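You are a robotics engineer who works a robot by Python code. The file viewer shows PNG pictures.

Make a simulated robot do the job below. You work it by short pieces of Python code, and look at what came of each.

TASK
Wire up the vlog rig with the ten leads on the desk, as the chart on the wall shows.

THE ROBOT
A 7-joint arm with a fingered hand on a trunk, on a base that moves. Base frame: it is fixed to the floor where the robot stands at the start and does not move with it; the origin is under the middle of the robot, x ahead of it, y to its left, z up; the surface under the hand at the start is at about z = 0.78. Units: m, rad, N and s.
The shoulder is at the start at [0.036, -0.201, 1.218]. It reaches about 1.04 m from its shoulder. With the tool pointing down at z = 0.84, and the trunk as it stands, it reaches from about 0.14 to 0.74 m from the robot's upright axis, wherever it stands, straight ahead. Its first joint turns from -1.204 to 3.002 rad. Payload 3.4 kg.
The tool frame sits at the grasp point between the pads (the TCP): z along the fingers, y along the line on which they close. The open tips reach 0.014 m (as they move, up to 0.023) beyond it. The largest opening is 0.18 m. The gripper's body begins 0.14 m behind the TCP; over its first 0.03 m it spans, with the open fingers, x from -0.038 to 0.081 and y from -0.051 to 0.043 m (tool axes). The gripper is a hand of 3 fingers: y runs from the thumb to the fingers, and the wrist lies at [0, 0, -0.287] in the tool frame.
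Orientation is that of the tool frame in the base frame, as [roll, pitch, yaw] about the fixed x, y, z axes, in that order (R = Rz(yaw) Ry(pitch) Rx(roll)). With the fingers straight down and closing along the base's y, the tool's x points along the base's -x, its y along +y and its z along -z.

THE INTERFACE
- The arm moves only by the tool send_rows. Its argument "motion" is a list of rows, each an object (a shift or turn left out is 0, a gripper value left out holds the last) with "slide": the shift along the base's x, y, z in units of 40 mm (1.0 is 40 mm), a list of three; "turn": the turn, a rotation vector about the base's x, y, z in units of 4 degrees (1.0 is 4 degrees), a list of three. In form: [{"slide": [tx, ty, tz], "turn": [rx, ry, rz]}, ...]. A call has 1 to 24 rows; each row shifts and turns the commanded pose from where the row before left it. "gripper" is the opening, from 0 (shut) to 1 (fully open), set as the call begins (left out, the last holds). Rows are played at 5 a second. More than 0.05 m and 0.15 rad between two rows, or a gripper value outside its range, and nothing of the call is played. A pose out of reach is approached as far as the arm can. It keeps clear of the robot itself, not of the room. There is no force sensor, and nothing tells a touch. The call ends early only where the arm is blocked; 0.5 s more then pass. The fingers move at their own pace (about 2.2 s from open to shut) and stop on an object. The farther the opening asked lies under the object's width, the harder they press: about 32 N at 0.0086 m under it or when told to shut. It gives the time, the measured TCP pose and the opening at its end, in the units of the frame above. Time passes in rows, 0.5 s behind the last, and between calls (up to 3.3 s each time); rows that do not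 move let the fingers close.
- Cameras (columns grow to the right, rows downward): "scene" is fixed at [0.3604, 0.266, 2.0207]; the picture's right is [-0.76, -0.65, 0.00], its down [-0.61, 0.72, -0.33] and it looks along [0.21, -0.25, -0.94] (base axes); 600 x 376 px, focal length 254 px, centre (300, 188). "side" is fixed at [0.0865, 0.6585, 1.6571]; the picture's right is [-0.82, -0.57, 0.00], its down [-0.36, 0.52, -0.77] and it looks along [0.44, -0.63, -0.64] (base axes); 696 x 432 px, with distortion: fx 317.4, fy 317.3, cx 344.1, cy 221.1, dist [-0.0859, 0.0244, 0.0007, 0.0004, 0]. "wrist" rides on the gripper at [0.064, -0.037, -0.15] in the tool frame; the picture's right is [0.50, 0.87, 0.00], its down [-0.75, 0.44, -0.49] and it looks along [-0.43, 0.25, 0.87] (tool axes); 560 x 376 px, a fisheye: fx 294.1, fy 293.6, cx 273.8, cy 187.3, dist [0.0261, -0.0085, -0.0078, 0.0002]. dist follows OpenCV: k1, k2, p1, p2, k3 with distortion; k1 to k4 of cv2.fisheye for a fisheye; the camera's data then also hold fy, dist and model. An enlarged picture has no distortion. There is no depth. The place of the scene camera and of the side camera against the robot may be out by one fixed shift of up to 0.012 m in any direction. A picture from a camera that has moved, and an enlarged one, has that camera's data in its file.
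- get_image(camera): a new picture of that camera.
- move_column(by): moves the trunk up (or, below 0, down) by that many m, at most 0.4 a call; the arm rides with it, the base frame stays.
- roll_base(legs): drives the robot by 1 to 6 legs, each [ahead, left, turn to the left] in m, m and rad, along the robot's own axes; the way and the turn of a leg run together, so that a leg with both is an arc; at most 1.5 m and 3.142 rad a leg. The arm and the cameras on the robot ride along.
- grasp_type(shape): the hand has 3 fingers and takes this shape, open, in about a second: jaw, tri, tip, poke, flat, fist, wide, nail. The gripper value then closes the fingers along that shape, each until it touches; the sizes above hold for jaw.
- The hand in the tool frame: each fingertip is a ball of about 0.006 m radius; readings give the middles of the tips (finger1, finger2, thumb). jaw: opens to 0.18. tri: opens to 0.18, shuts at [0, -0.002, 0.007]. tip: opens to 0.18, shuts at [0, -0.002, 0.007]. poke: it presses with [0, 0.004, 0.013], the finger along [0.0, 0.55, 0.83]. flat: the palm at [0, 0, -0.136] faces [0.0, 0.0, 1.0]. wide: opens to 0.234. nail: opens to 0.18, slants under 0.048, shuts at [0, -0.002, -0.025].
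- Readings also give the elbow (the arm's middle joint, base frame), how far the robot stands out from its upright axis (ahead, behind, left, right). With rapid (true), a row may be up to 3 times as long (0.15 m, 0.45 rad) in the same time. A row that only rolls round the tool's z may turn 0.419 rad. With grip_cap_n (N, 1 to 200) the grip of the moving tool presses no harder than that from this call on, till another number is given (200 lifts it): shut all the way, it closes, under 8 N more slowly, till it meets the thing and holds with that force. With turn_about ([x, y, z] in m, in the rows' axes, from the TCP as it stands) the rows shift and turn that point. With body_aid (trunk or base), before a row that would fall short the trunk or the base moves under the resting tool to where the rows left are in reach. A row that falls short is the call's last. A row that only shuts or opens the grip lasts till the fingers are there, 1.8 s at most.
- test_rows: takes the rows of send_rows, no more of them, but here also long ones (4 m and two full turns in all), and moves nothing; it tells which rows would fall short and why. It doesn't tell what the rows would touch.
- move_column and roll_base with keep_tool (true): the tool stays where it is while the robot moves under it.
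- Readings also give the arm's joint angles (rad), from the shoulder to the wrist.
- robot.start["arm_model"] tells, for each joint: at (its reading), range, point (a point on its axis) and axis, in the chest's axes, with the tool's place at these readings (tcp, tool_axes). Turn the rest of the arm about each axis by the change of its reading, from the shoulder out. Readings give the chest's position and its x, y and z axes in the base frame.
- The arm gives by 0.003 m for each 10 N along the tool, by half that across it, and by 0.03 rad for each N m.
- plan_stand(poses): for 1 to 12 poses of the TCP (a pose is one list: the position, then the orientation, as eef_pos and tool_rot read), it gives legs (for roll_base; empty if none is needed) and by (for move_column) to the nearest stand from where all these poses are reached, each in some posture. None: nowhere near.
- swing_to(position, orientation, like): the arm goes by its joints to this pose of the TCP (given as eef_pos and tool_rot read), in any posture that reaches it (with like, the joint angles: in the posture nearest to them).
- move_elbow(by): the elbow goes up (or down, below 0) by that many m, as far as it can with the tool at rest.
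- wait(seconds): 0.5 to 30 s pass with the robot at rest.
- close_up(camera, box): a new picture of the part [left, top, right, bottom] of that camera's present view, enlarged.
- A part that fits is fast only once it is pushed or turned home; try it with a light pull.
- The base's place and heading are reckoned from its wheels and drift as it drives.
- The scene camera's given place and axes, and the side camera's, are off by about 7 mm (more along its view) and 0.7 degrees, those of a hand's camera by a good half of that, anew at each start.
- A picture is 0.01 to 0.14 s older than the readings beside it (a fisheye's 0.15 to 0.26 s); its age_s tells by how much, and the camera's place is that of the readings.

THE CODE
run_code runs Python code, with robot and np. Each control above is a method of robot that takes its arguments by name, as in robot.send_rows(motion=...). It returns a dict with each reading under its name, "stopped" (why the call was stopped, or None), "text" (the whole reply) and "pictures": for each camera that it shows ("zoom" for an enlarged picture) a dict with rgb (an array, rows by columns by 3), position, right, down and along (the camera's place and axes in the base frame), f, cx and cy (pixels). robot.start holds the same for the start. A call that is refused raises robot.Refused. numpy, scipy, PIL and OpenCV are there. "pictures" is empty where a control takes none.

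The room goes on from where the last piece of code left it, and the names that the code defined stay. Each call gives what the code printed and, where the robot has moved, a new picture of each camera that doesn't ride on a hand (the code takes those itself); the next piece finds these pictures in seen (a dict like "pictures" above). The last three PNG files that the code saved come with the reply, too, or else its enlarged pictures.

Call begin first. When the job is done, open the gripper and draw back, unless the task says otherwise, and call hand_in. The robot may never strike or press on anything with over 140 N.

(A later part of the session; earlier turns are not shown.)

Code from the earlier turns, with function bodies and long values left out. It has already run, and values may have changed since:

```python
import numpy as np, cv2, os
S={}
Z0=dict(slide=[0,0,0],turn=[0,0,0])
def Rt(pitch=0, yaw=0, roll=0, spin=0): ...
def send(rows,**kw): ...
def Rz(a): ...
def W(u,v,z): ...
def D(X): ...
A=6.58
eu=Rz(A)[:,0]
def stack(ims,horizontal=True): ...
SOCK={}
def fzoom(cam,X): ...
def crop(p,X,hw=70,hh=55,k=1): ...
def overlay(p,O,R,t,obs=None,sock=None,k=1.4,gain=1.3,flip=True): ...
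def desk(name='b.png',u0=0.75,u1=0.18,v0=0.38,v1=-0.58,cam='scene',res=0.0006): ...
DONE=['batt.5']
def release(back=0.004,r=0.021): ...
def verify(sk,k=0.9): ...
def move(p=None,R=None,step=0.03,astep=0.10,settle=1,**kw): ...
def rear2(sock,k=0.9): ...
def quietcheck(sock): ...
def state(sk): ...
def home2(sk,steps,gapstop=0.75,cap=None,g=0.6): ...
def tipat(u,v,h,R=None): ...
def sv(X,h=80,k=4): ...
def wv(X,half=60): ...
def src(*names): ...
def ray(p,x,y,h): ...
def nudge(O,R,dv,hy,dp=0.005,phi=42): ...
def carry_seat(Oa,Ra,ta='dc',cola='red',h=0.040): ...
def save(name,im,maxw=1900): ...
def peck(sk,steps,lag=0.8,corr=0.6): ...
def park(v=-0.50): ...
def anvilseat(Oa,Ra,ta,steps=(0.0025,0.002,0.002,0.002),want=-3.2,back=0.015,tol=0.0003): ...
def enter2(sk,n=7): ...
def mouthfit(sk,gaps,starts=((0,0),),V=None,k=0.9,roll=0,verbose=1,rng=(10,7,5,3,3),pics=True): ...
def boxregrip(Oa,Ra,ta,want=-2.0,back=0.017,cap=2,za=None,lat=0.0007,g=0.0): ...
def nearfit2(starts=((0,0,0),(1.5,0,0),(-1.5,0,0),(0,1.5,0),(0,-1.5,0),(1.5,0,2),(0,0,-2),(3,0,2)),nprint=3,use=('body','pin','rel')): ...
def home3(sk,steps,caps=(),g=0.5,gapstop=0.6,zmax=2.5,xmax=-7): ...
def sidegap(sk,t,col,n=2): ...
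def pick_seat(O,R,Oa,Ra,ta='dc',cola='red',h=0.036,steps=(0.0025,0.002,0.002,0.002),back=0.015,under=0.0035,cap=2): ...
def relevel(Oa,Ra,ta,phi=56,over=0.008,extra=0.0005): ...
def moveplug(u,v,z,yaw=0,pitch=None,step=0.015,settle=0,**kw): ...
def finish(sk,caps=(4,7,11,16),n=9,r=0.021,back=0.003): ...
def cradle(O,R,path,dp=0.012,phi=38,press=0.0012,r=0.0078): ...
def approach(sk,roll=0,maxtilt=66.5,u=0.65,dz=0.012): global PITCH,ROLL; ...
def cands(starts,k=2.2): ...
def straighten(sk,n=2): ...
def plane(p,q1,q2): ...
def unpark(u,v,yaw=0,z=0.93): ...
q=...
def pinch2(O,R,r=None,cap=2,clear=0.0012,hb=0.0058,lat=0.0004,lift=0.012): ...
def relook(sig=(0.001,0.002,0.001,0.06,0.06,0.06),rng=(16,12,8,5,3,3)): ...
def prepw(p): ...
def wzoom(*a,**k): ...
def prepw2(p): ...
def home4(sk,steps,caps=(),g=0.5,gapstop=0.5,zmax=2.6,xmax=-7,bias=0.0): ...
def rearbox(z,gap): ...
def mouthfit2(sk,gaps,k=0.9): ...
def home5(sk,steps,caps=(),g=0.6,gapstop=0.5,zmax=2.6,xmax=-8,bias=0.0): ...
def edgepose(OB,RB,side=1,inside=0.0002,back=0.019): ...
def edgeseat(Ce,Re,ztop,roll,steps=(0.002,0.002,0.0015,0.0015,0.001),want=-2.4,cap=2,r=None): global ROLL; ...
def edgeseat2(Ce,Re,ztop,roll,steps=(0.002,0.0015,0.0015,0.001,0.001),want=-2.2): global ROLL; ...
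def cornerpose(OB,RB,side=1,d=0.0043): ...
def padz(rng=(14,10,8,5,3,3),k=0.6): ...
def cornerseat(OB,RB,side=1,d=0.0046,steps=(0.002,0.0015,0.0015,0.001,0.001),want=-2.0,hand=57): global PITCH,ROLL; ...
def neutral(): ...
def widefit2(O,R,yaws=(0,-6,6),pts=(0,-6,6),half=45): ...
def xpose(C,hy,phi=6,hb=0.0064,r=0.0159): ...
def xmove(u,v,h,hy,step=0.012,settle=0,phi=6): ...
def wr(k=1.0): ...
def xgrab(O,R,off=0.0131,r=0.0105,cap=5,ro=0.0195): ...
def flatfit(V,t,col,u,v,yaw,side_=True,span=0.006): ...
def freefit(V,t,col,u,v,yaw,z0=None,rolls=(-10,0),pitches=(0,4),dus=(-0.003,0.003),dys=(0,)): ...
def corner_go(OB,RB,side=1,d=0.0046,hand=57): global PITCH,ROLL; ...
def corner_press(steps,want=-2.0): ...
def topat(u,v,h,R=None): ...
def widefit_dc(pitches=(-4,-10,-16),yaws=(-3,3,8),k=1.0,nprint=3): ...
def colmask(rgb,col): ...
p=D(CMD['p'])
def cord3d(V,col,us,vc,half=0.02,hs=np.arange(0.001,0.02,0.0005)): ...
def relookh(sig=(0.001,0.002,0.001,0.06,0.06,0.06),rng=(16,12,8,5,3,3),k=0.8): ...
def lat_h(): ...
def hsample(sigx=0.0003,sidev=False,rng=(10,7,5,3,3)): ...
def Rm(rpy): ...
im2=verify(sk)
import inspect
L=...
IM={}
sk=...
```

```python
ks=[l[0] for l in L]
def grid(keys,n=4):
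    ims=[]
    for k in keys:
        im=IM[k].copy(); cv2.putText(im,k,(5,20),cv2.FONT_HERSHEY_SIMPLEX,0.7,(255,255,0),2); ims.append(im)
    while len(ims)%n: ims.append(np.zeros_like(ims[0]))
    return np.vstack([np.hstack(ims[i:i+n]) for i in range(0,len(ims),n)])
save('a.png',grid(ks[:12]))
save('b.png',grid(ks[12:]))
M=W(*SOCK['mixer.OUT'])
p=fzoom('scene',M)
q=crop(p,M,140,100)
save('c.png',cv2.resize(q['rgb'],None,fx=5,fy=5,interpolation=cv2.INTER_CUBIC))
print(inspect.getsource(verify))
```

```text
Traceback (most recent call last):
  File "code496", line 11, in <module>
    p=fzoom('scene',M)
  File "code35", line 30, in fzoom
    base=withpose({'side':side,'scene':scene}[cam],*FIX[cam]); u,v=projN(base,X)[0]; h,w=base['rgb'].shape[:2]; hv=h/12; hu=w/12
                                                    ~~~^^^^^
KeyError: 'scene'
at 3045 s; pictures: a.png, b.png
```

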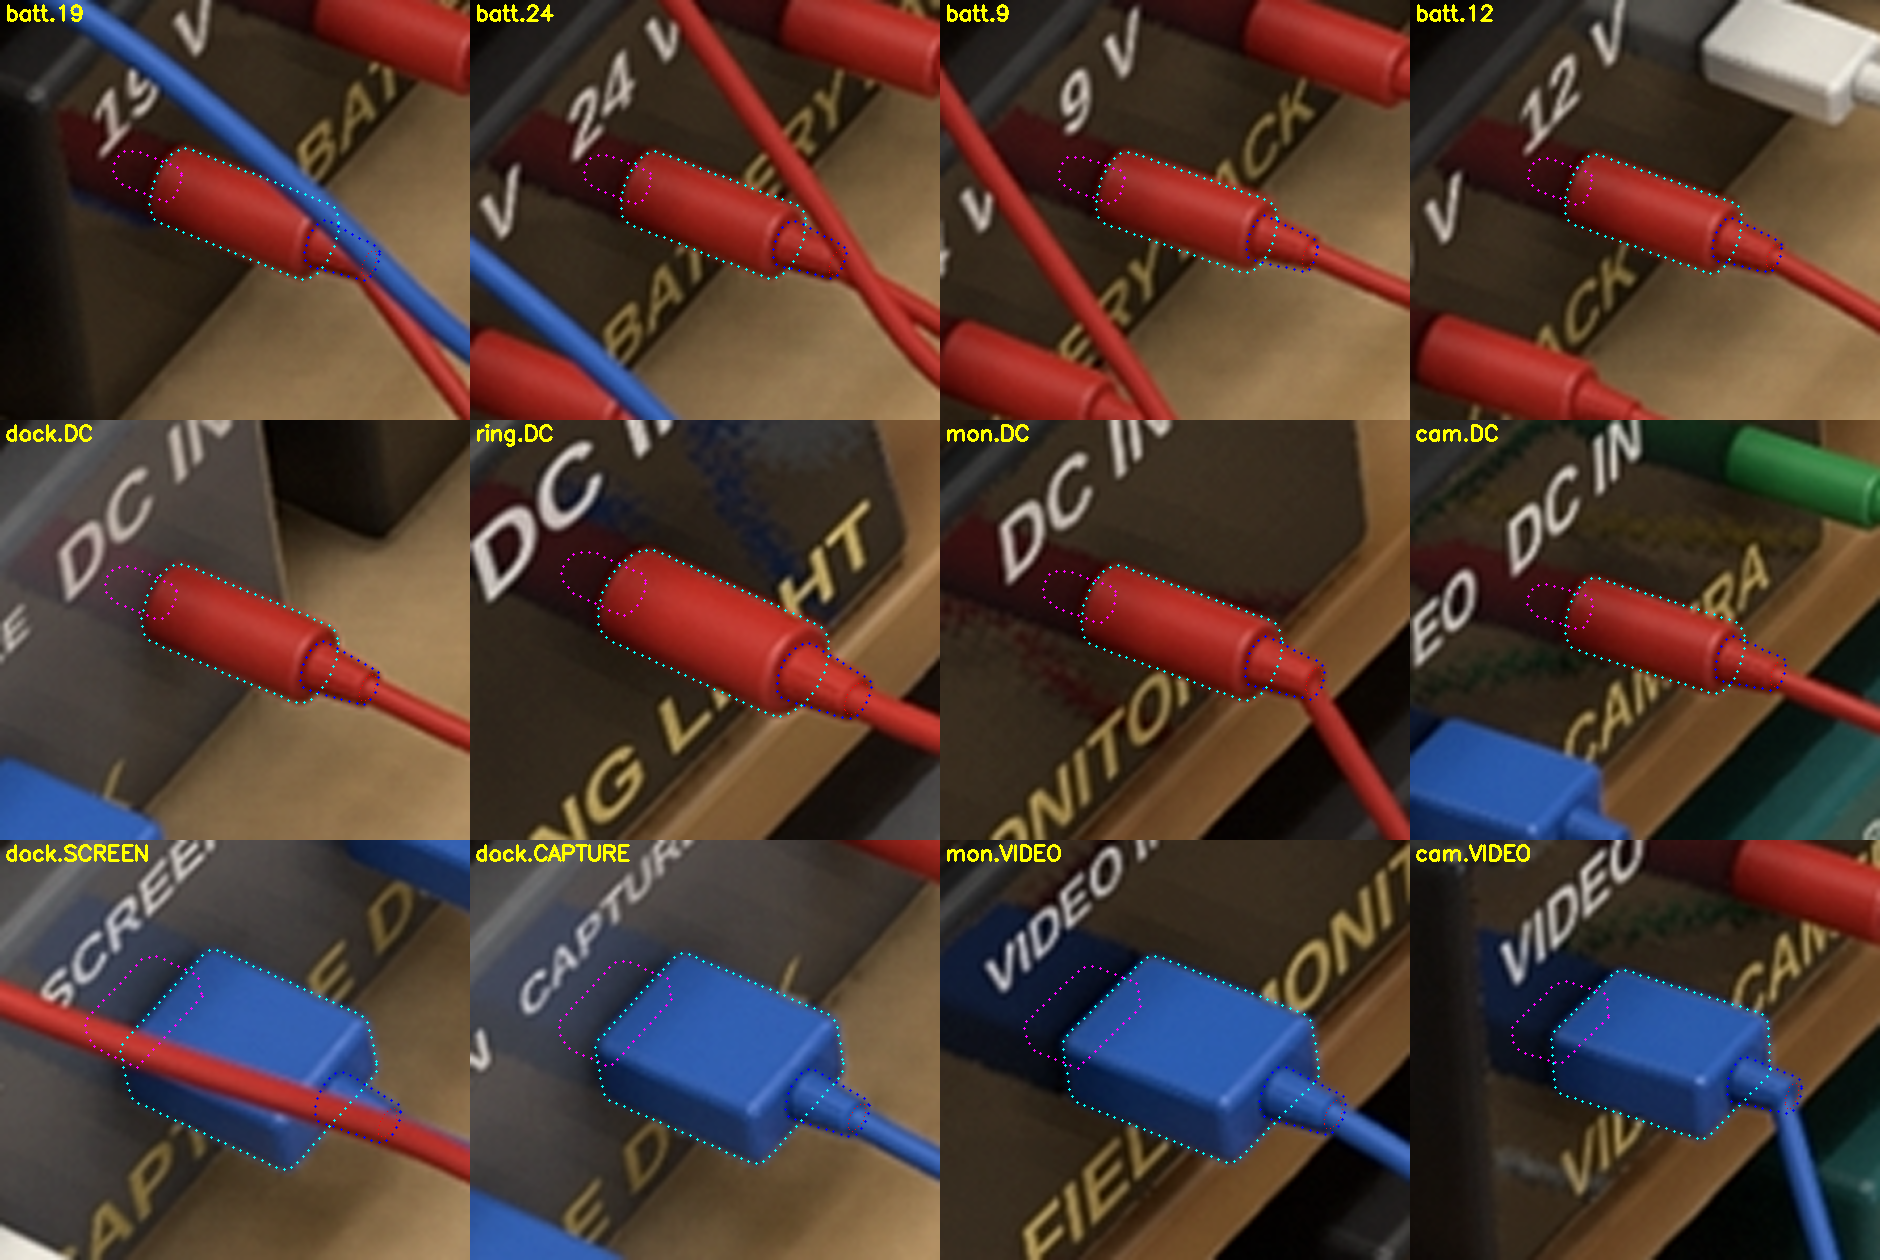

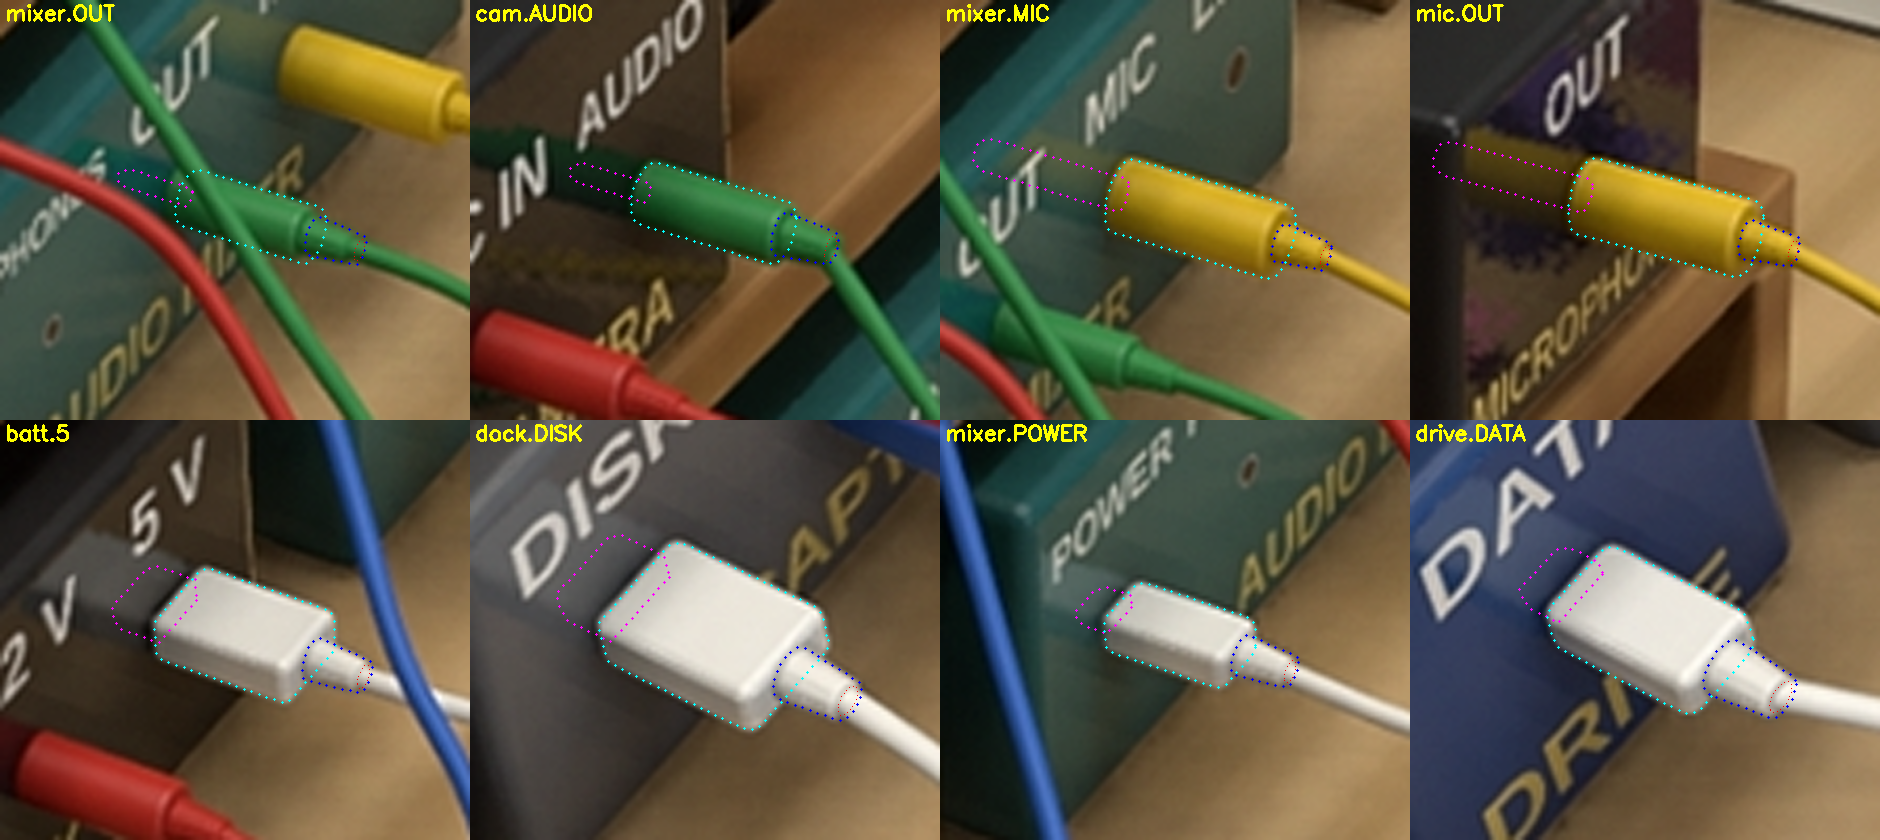

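```python
M=W(*SOCK['mixer.OUT']); R=Rz(A)
ps=[crop(fzoom('side',M),M-R[:,0]*0.012,56,50) for i in range(3)]; p=ps[0]; p['rgb']=np.mean([q['rgb'] for q in ps],0).astype(np.uint8)
save('a.png',np.hstack([overlay(p,M-eu*g/1000,R,'j35',k=6,flip=False) for g in (0.3,2.4)]))
z=robot.close_up(camera='side',box=[275,250,375,320])['pictures']['zoom']['rgb']
save('b.png',cv2.resize(z,None,fx=2,fy=2,interpolation=cv2.INTER_CUBIC))
z=robot.close_up(camera='scene',box=[245,190,325,260])['pictures']['zoom']['rgb']
save('c.png',cv2.resize(z,None,fx=2.4,fy=2.4,interpolation=cv2.INTER_CUBIC))
```

```text
at 3045 s; pictures: a.png, b.png, c.png
```

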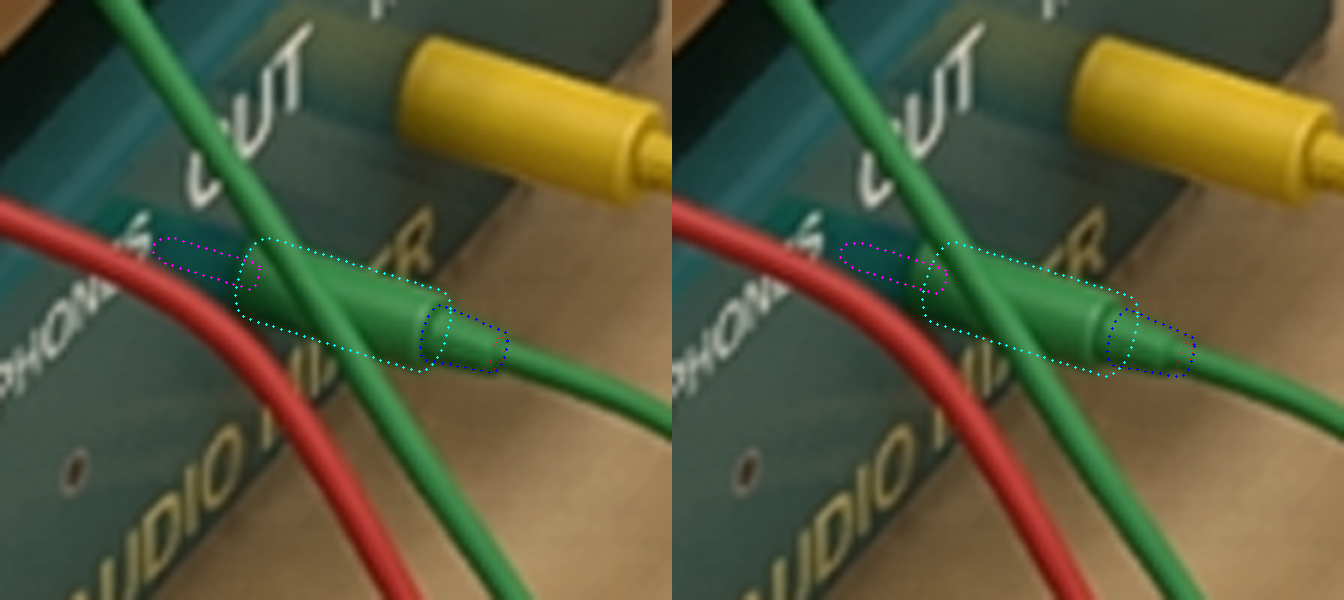

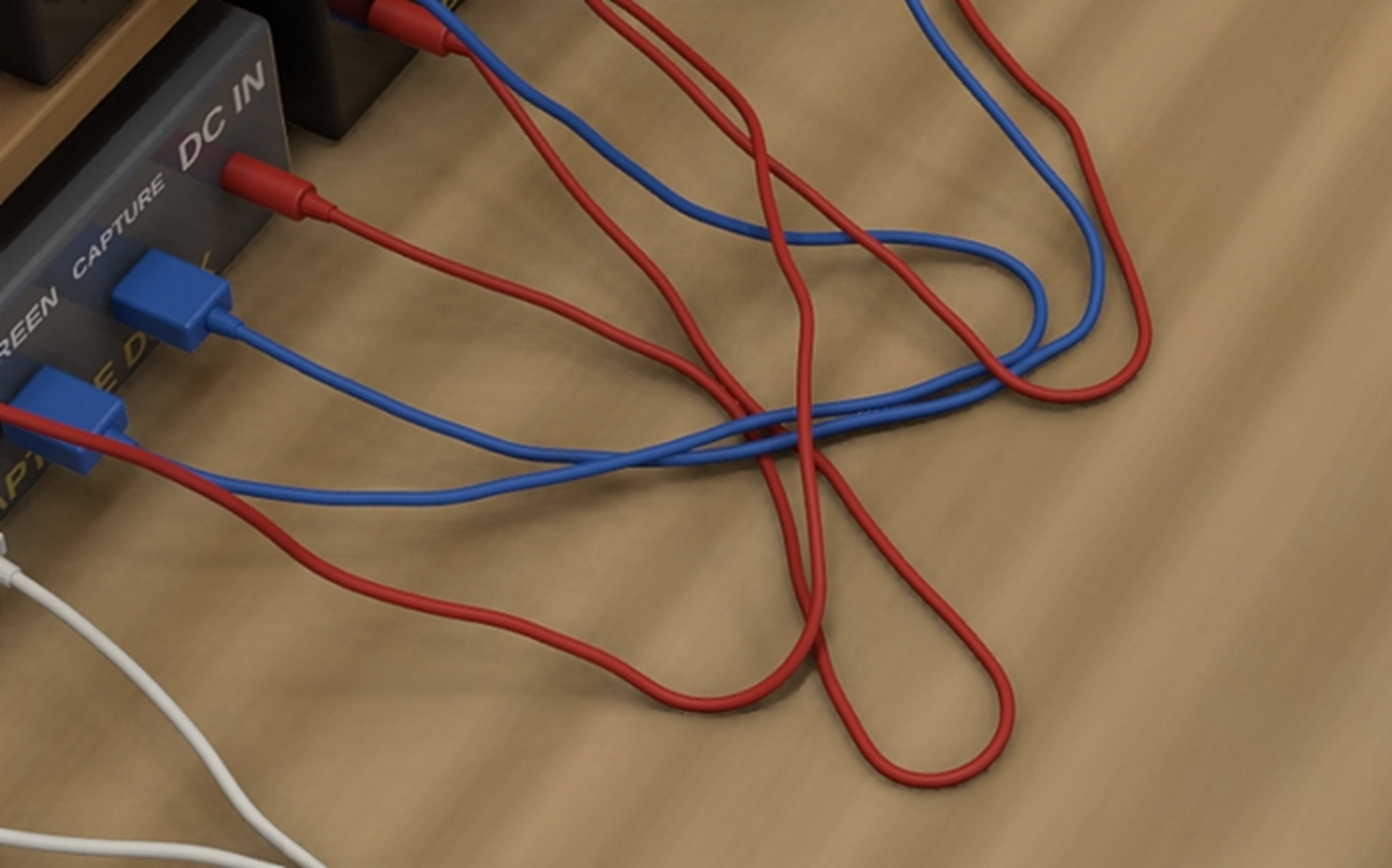

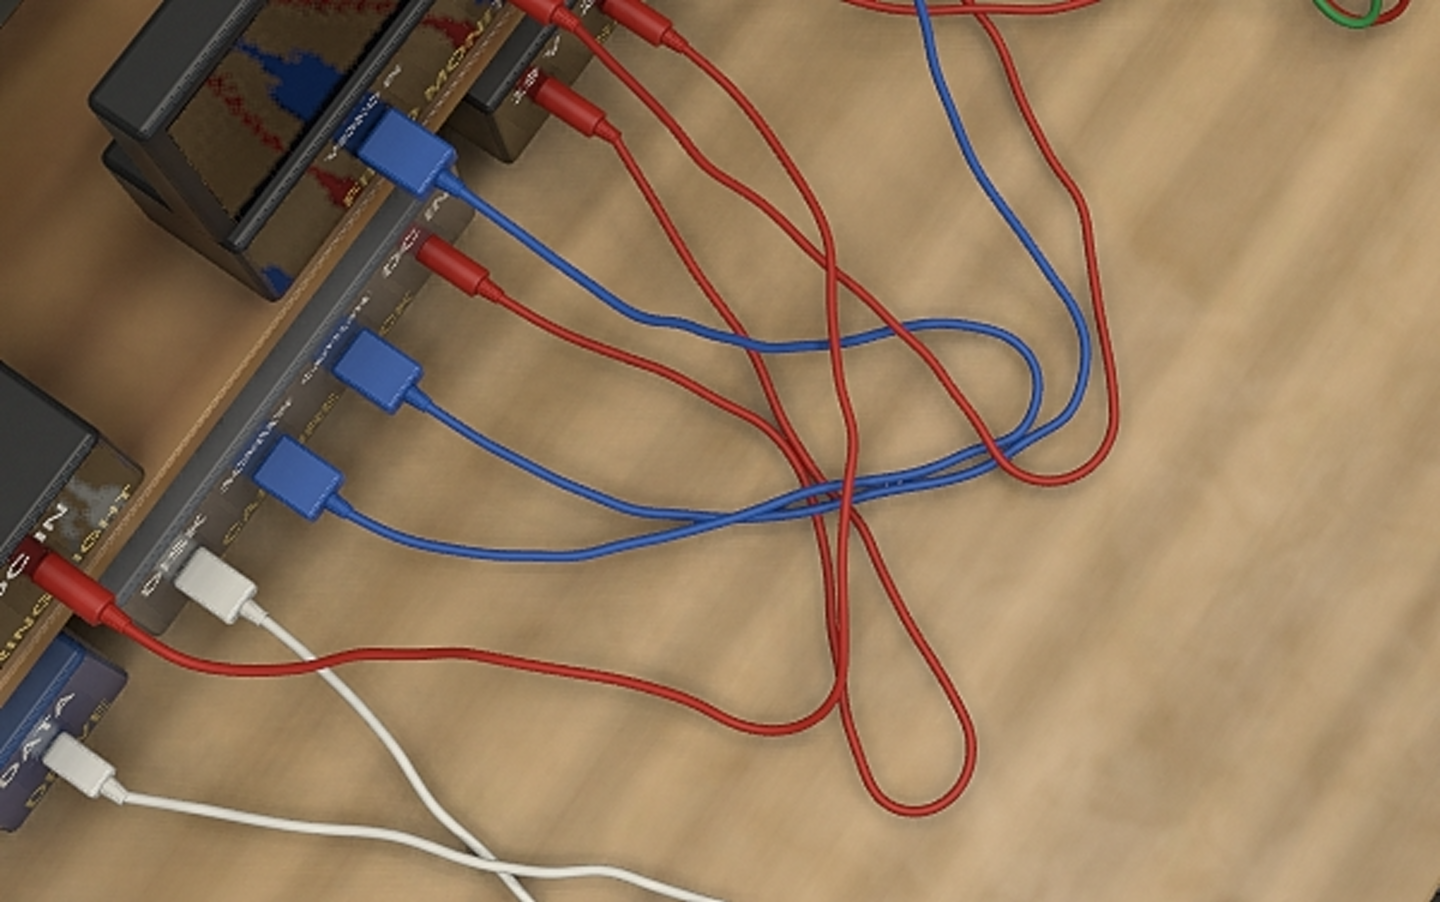

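```python
z=robot.close_up(camera='side',box=[190,35,330,185])['pictures']['zoom']['rgb']
save('a.png',cv2.resize(z,None,fx=2.2,fy=2.2,interpolation=cv2.INTER_CUBIC))
z=robot.close_up(camera='scene',box=[280,60,440,190])['pictures']['zoom']['rgb']
save('b.png',cv2.resize(z,None,fx=2.4,fy=2.4,interpolation=cv2.INTER_CUBIC))
print({k:v for k,v in S.items() if k not in('pictures','text')} if isinstance(S,dict) else S)
print(D(np.array(S['eef_pos'])), SOCK['mic.OUT'])
```

```text
{'stopped': None, 't': 3045.1, 'eef_pos': [0.6275, -0.4096, 0.9904], 'tool_rot': [2.524, 0.788, 2.472], 'width': 0.0321, 'shape': 'jaw', 'fingertips': [[0.0199, 0.0113, 0.0079], [-0.0195, 0.0105, 0.0075], [-0.0007, -0.022, 0.0069]], 'joint angles': [-0.061, 1.216, -0.265, 1.904, 0.604, -0.513, -0.421], 'elbow': [0.0376, -0.4897, 1.2049], "joints allow a turn about the tool's z of": [6.283, -4.887], 'trunk travel left (down, up)': [-0.453, 0.09], 'robot x, y, heading': [-0.0072, 0.0622, 0.001], 'stands out': [0.663, 0.265, 0.25, 0.647], 'chest position': [-0.0048, 0.0588, 1.3465], 'chest axes': [[1.0, -0.0002, -0.0057], [0.0002, 1.0, 0.0061], [0.0057, -0.0061, 1.0]]}
[ 0.5764 -0.4788  0.9904] [ 0.7121 -0.4678  0.9317]
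at 3045 s; pictures: a.png, b.png
```

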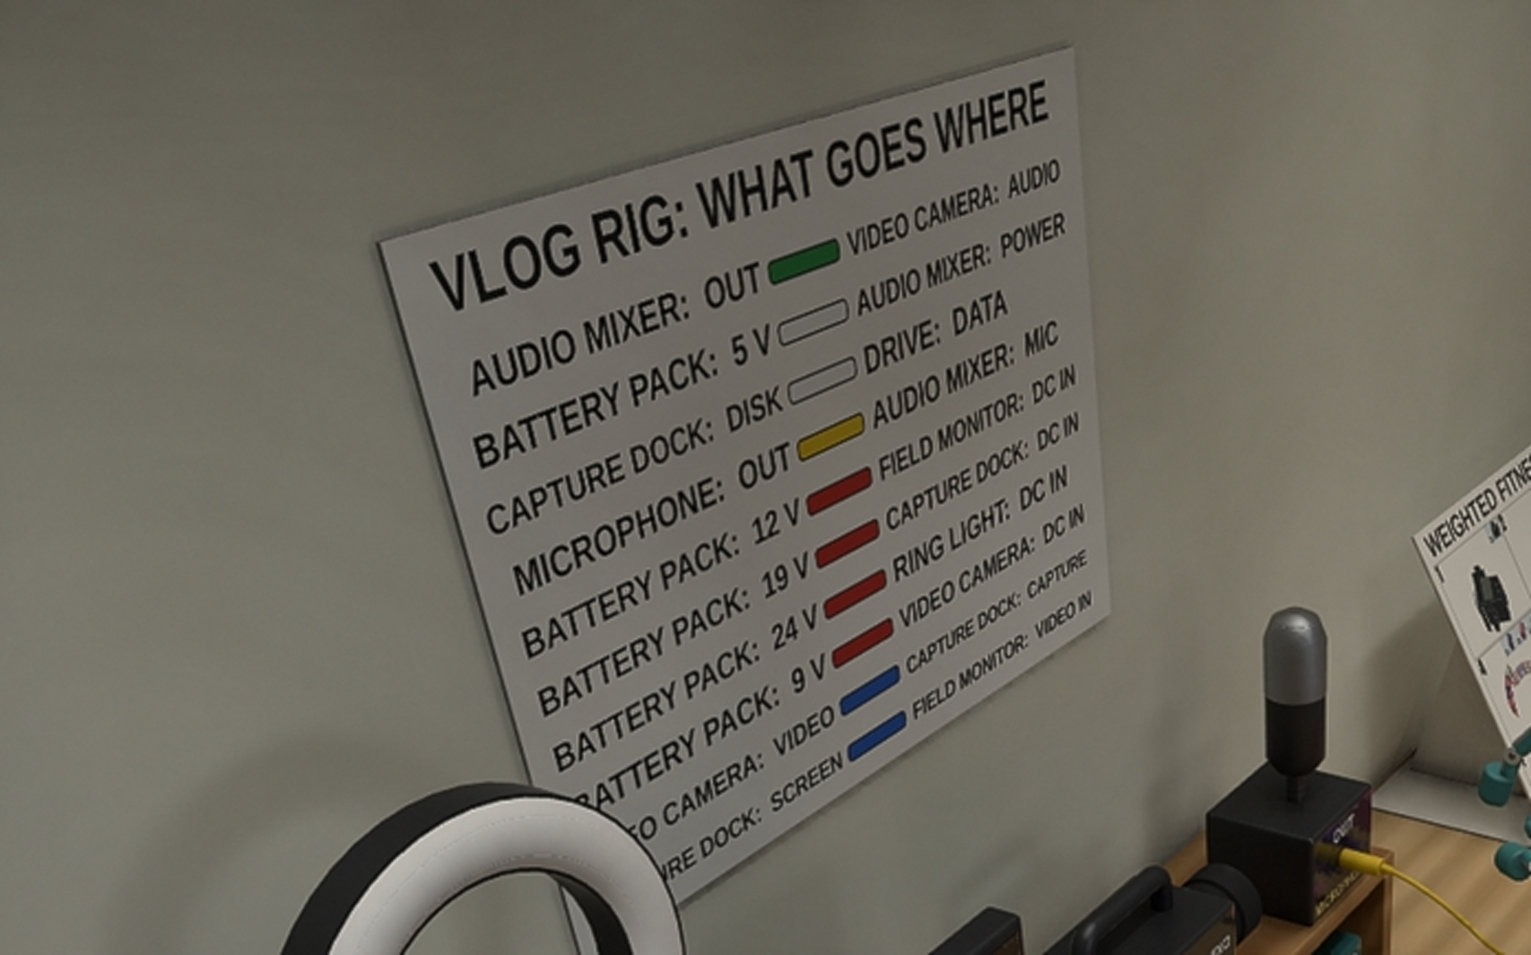

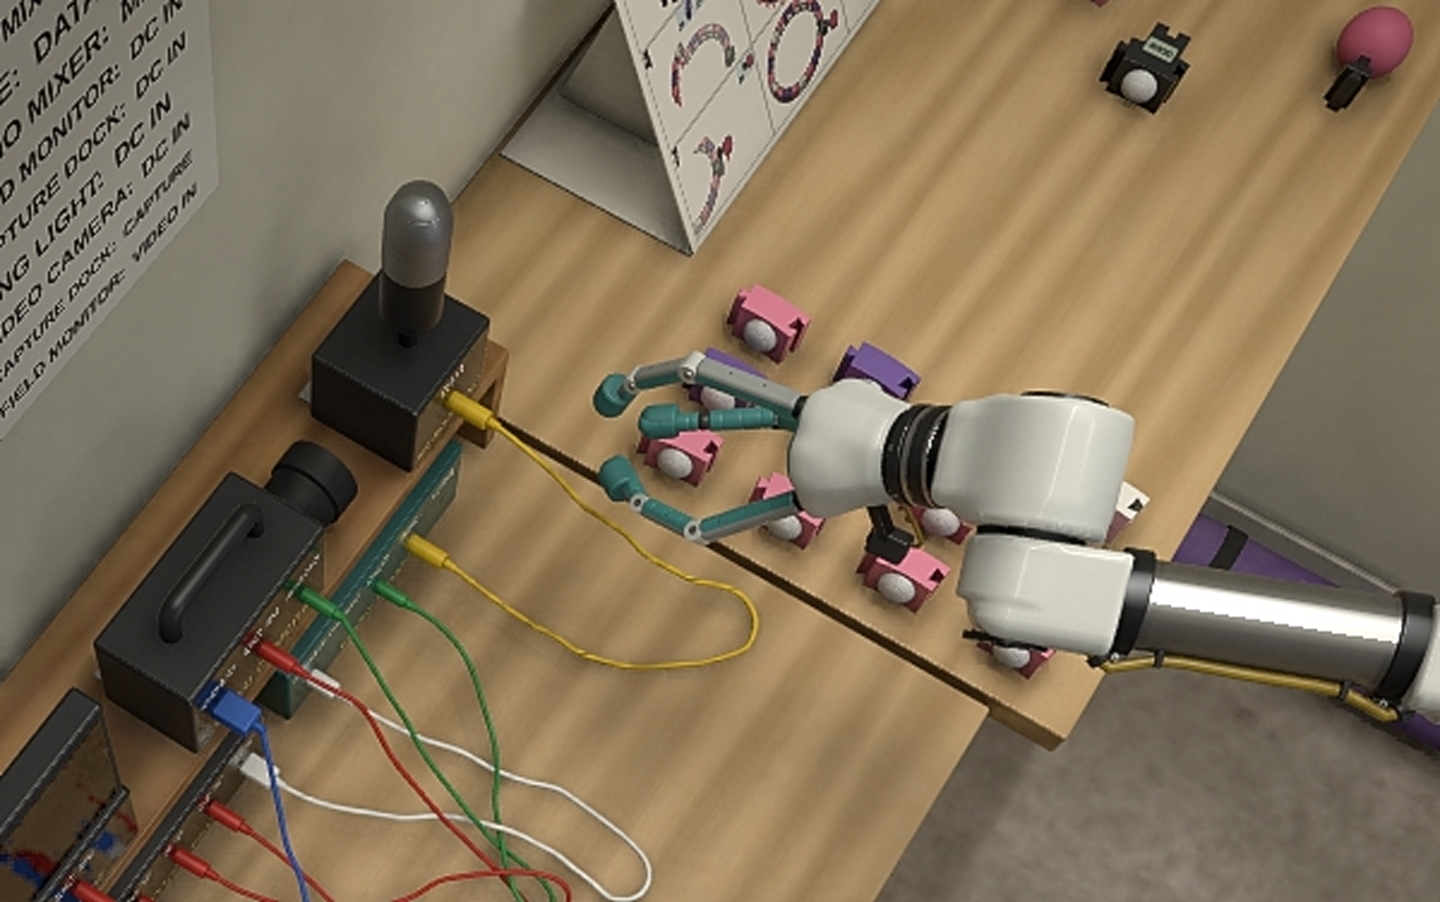

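```python
move(W(0.53,-0.48,1.08),Rt(55,A,0,30))
send([Z0]*10,gripper=1.0)
r=robot.wait(seconds=5)
print(r['eef_pos'],r['width'],r['elbow'],r['stopped'])
for sk,t,c in L:
    if sk in('cam.VIDEO','cam.DC','ring.DC','mic.OUT','drive.DATA','batt.9'): sidegap(sk,t,c)
z=robot.close_up(camera='side',box=[200,140,420,345])['pictures']['zoom']['rgb']
save('a.png',cv2.resize(z,None,fx=2.2,fy=2.2,interpolation=cv2.INTER_CUBIC))
```

```text
[0.5798, -0.4161, 1.0801] 0.1797 [-0.0137, -0.5063, 1.2569] None
batt.9 [(157, 0.45), (154, 0.39), (154, 0.34), (133, 0.39)]
ring.DC [(153, -0.39), (149, -0.41), (147, -0.4), (146, -0.38)]
cam.DC [(163, 0.2), (146, 0.17), (138, 0.07), (132, -0.24)]
cam.VIDEO [(317, 0.28), (313, 0.27), (310, 0.27), (309, 0.28)]
mic.OUT [(272, -0.1), (268, -0.1), (265, -0.13), (258, -0.21)]
drive.DATA [(224, 0.47), (220, 0.48), (212, 0.48), (212, 0.5)]
at 3055 s; pictures: scene, side, a.png
```

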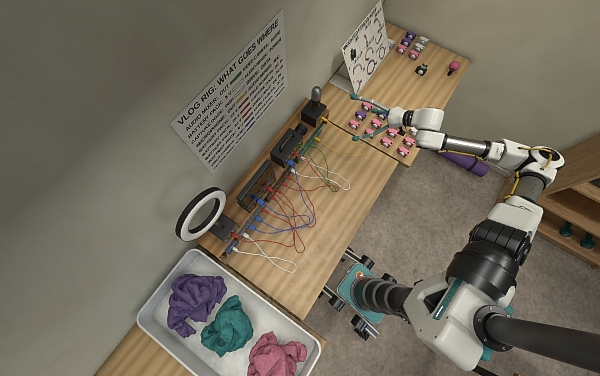

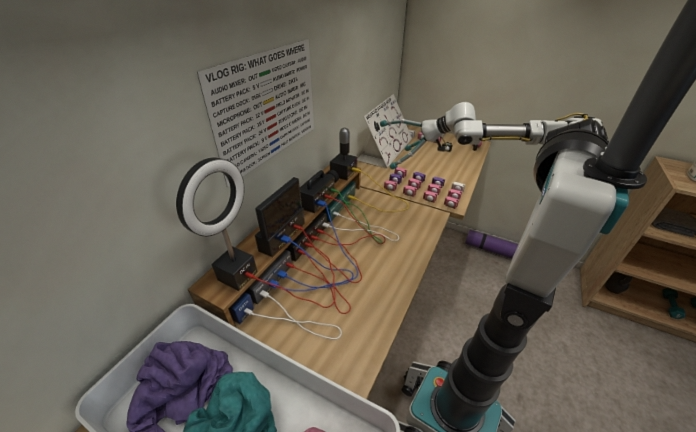

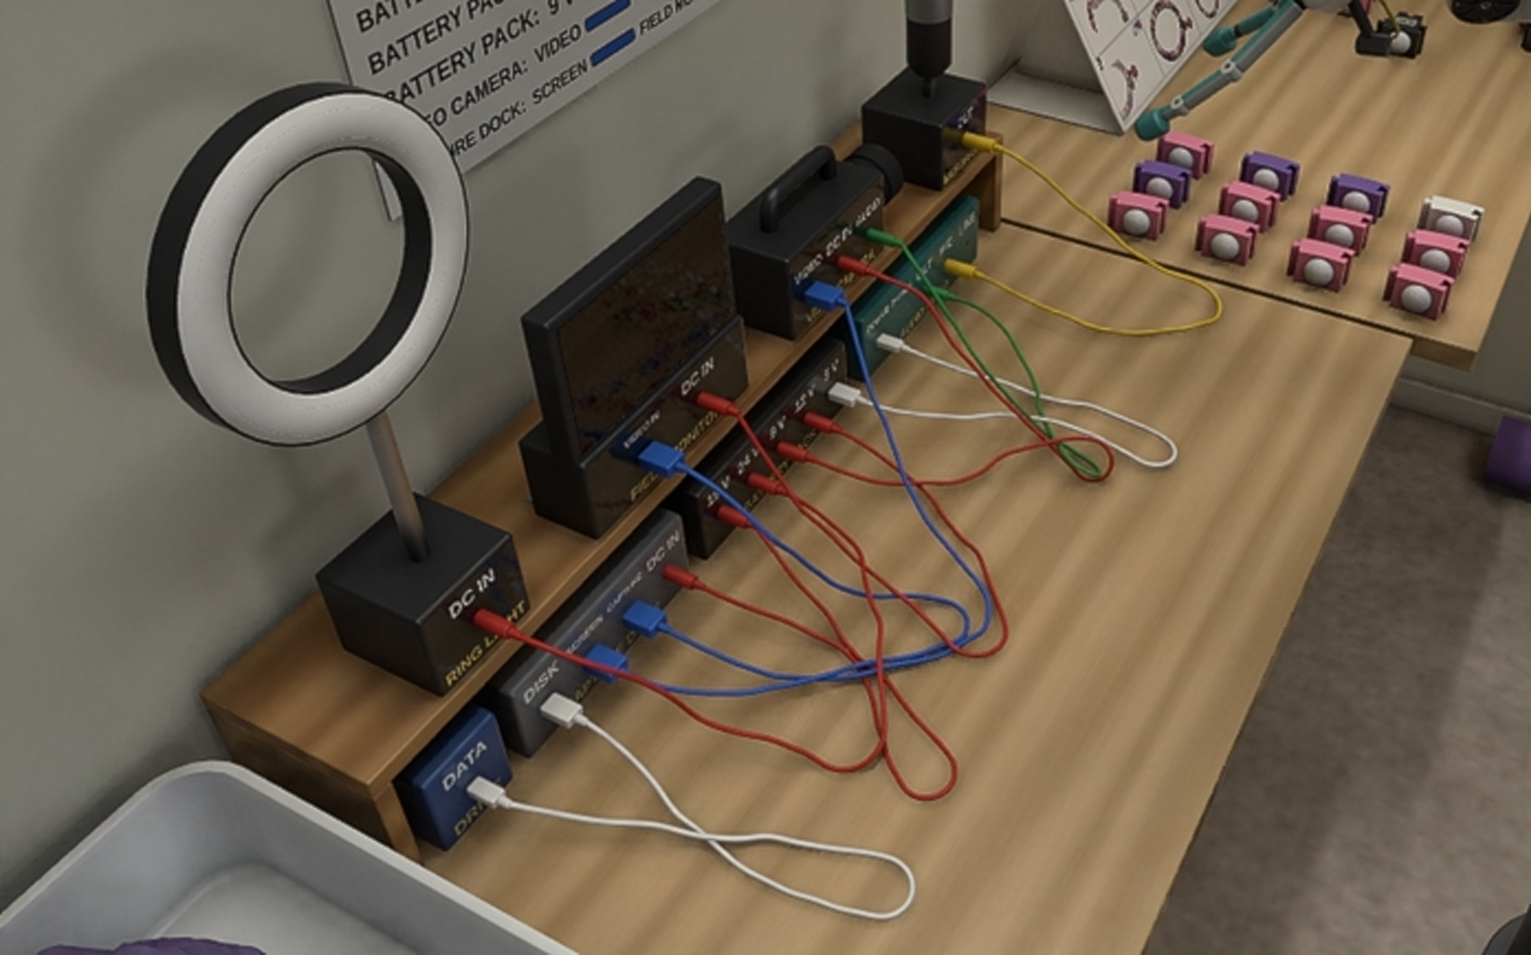

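Request:
hand_in()

```text
Handed in.
```

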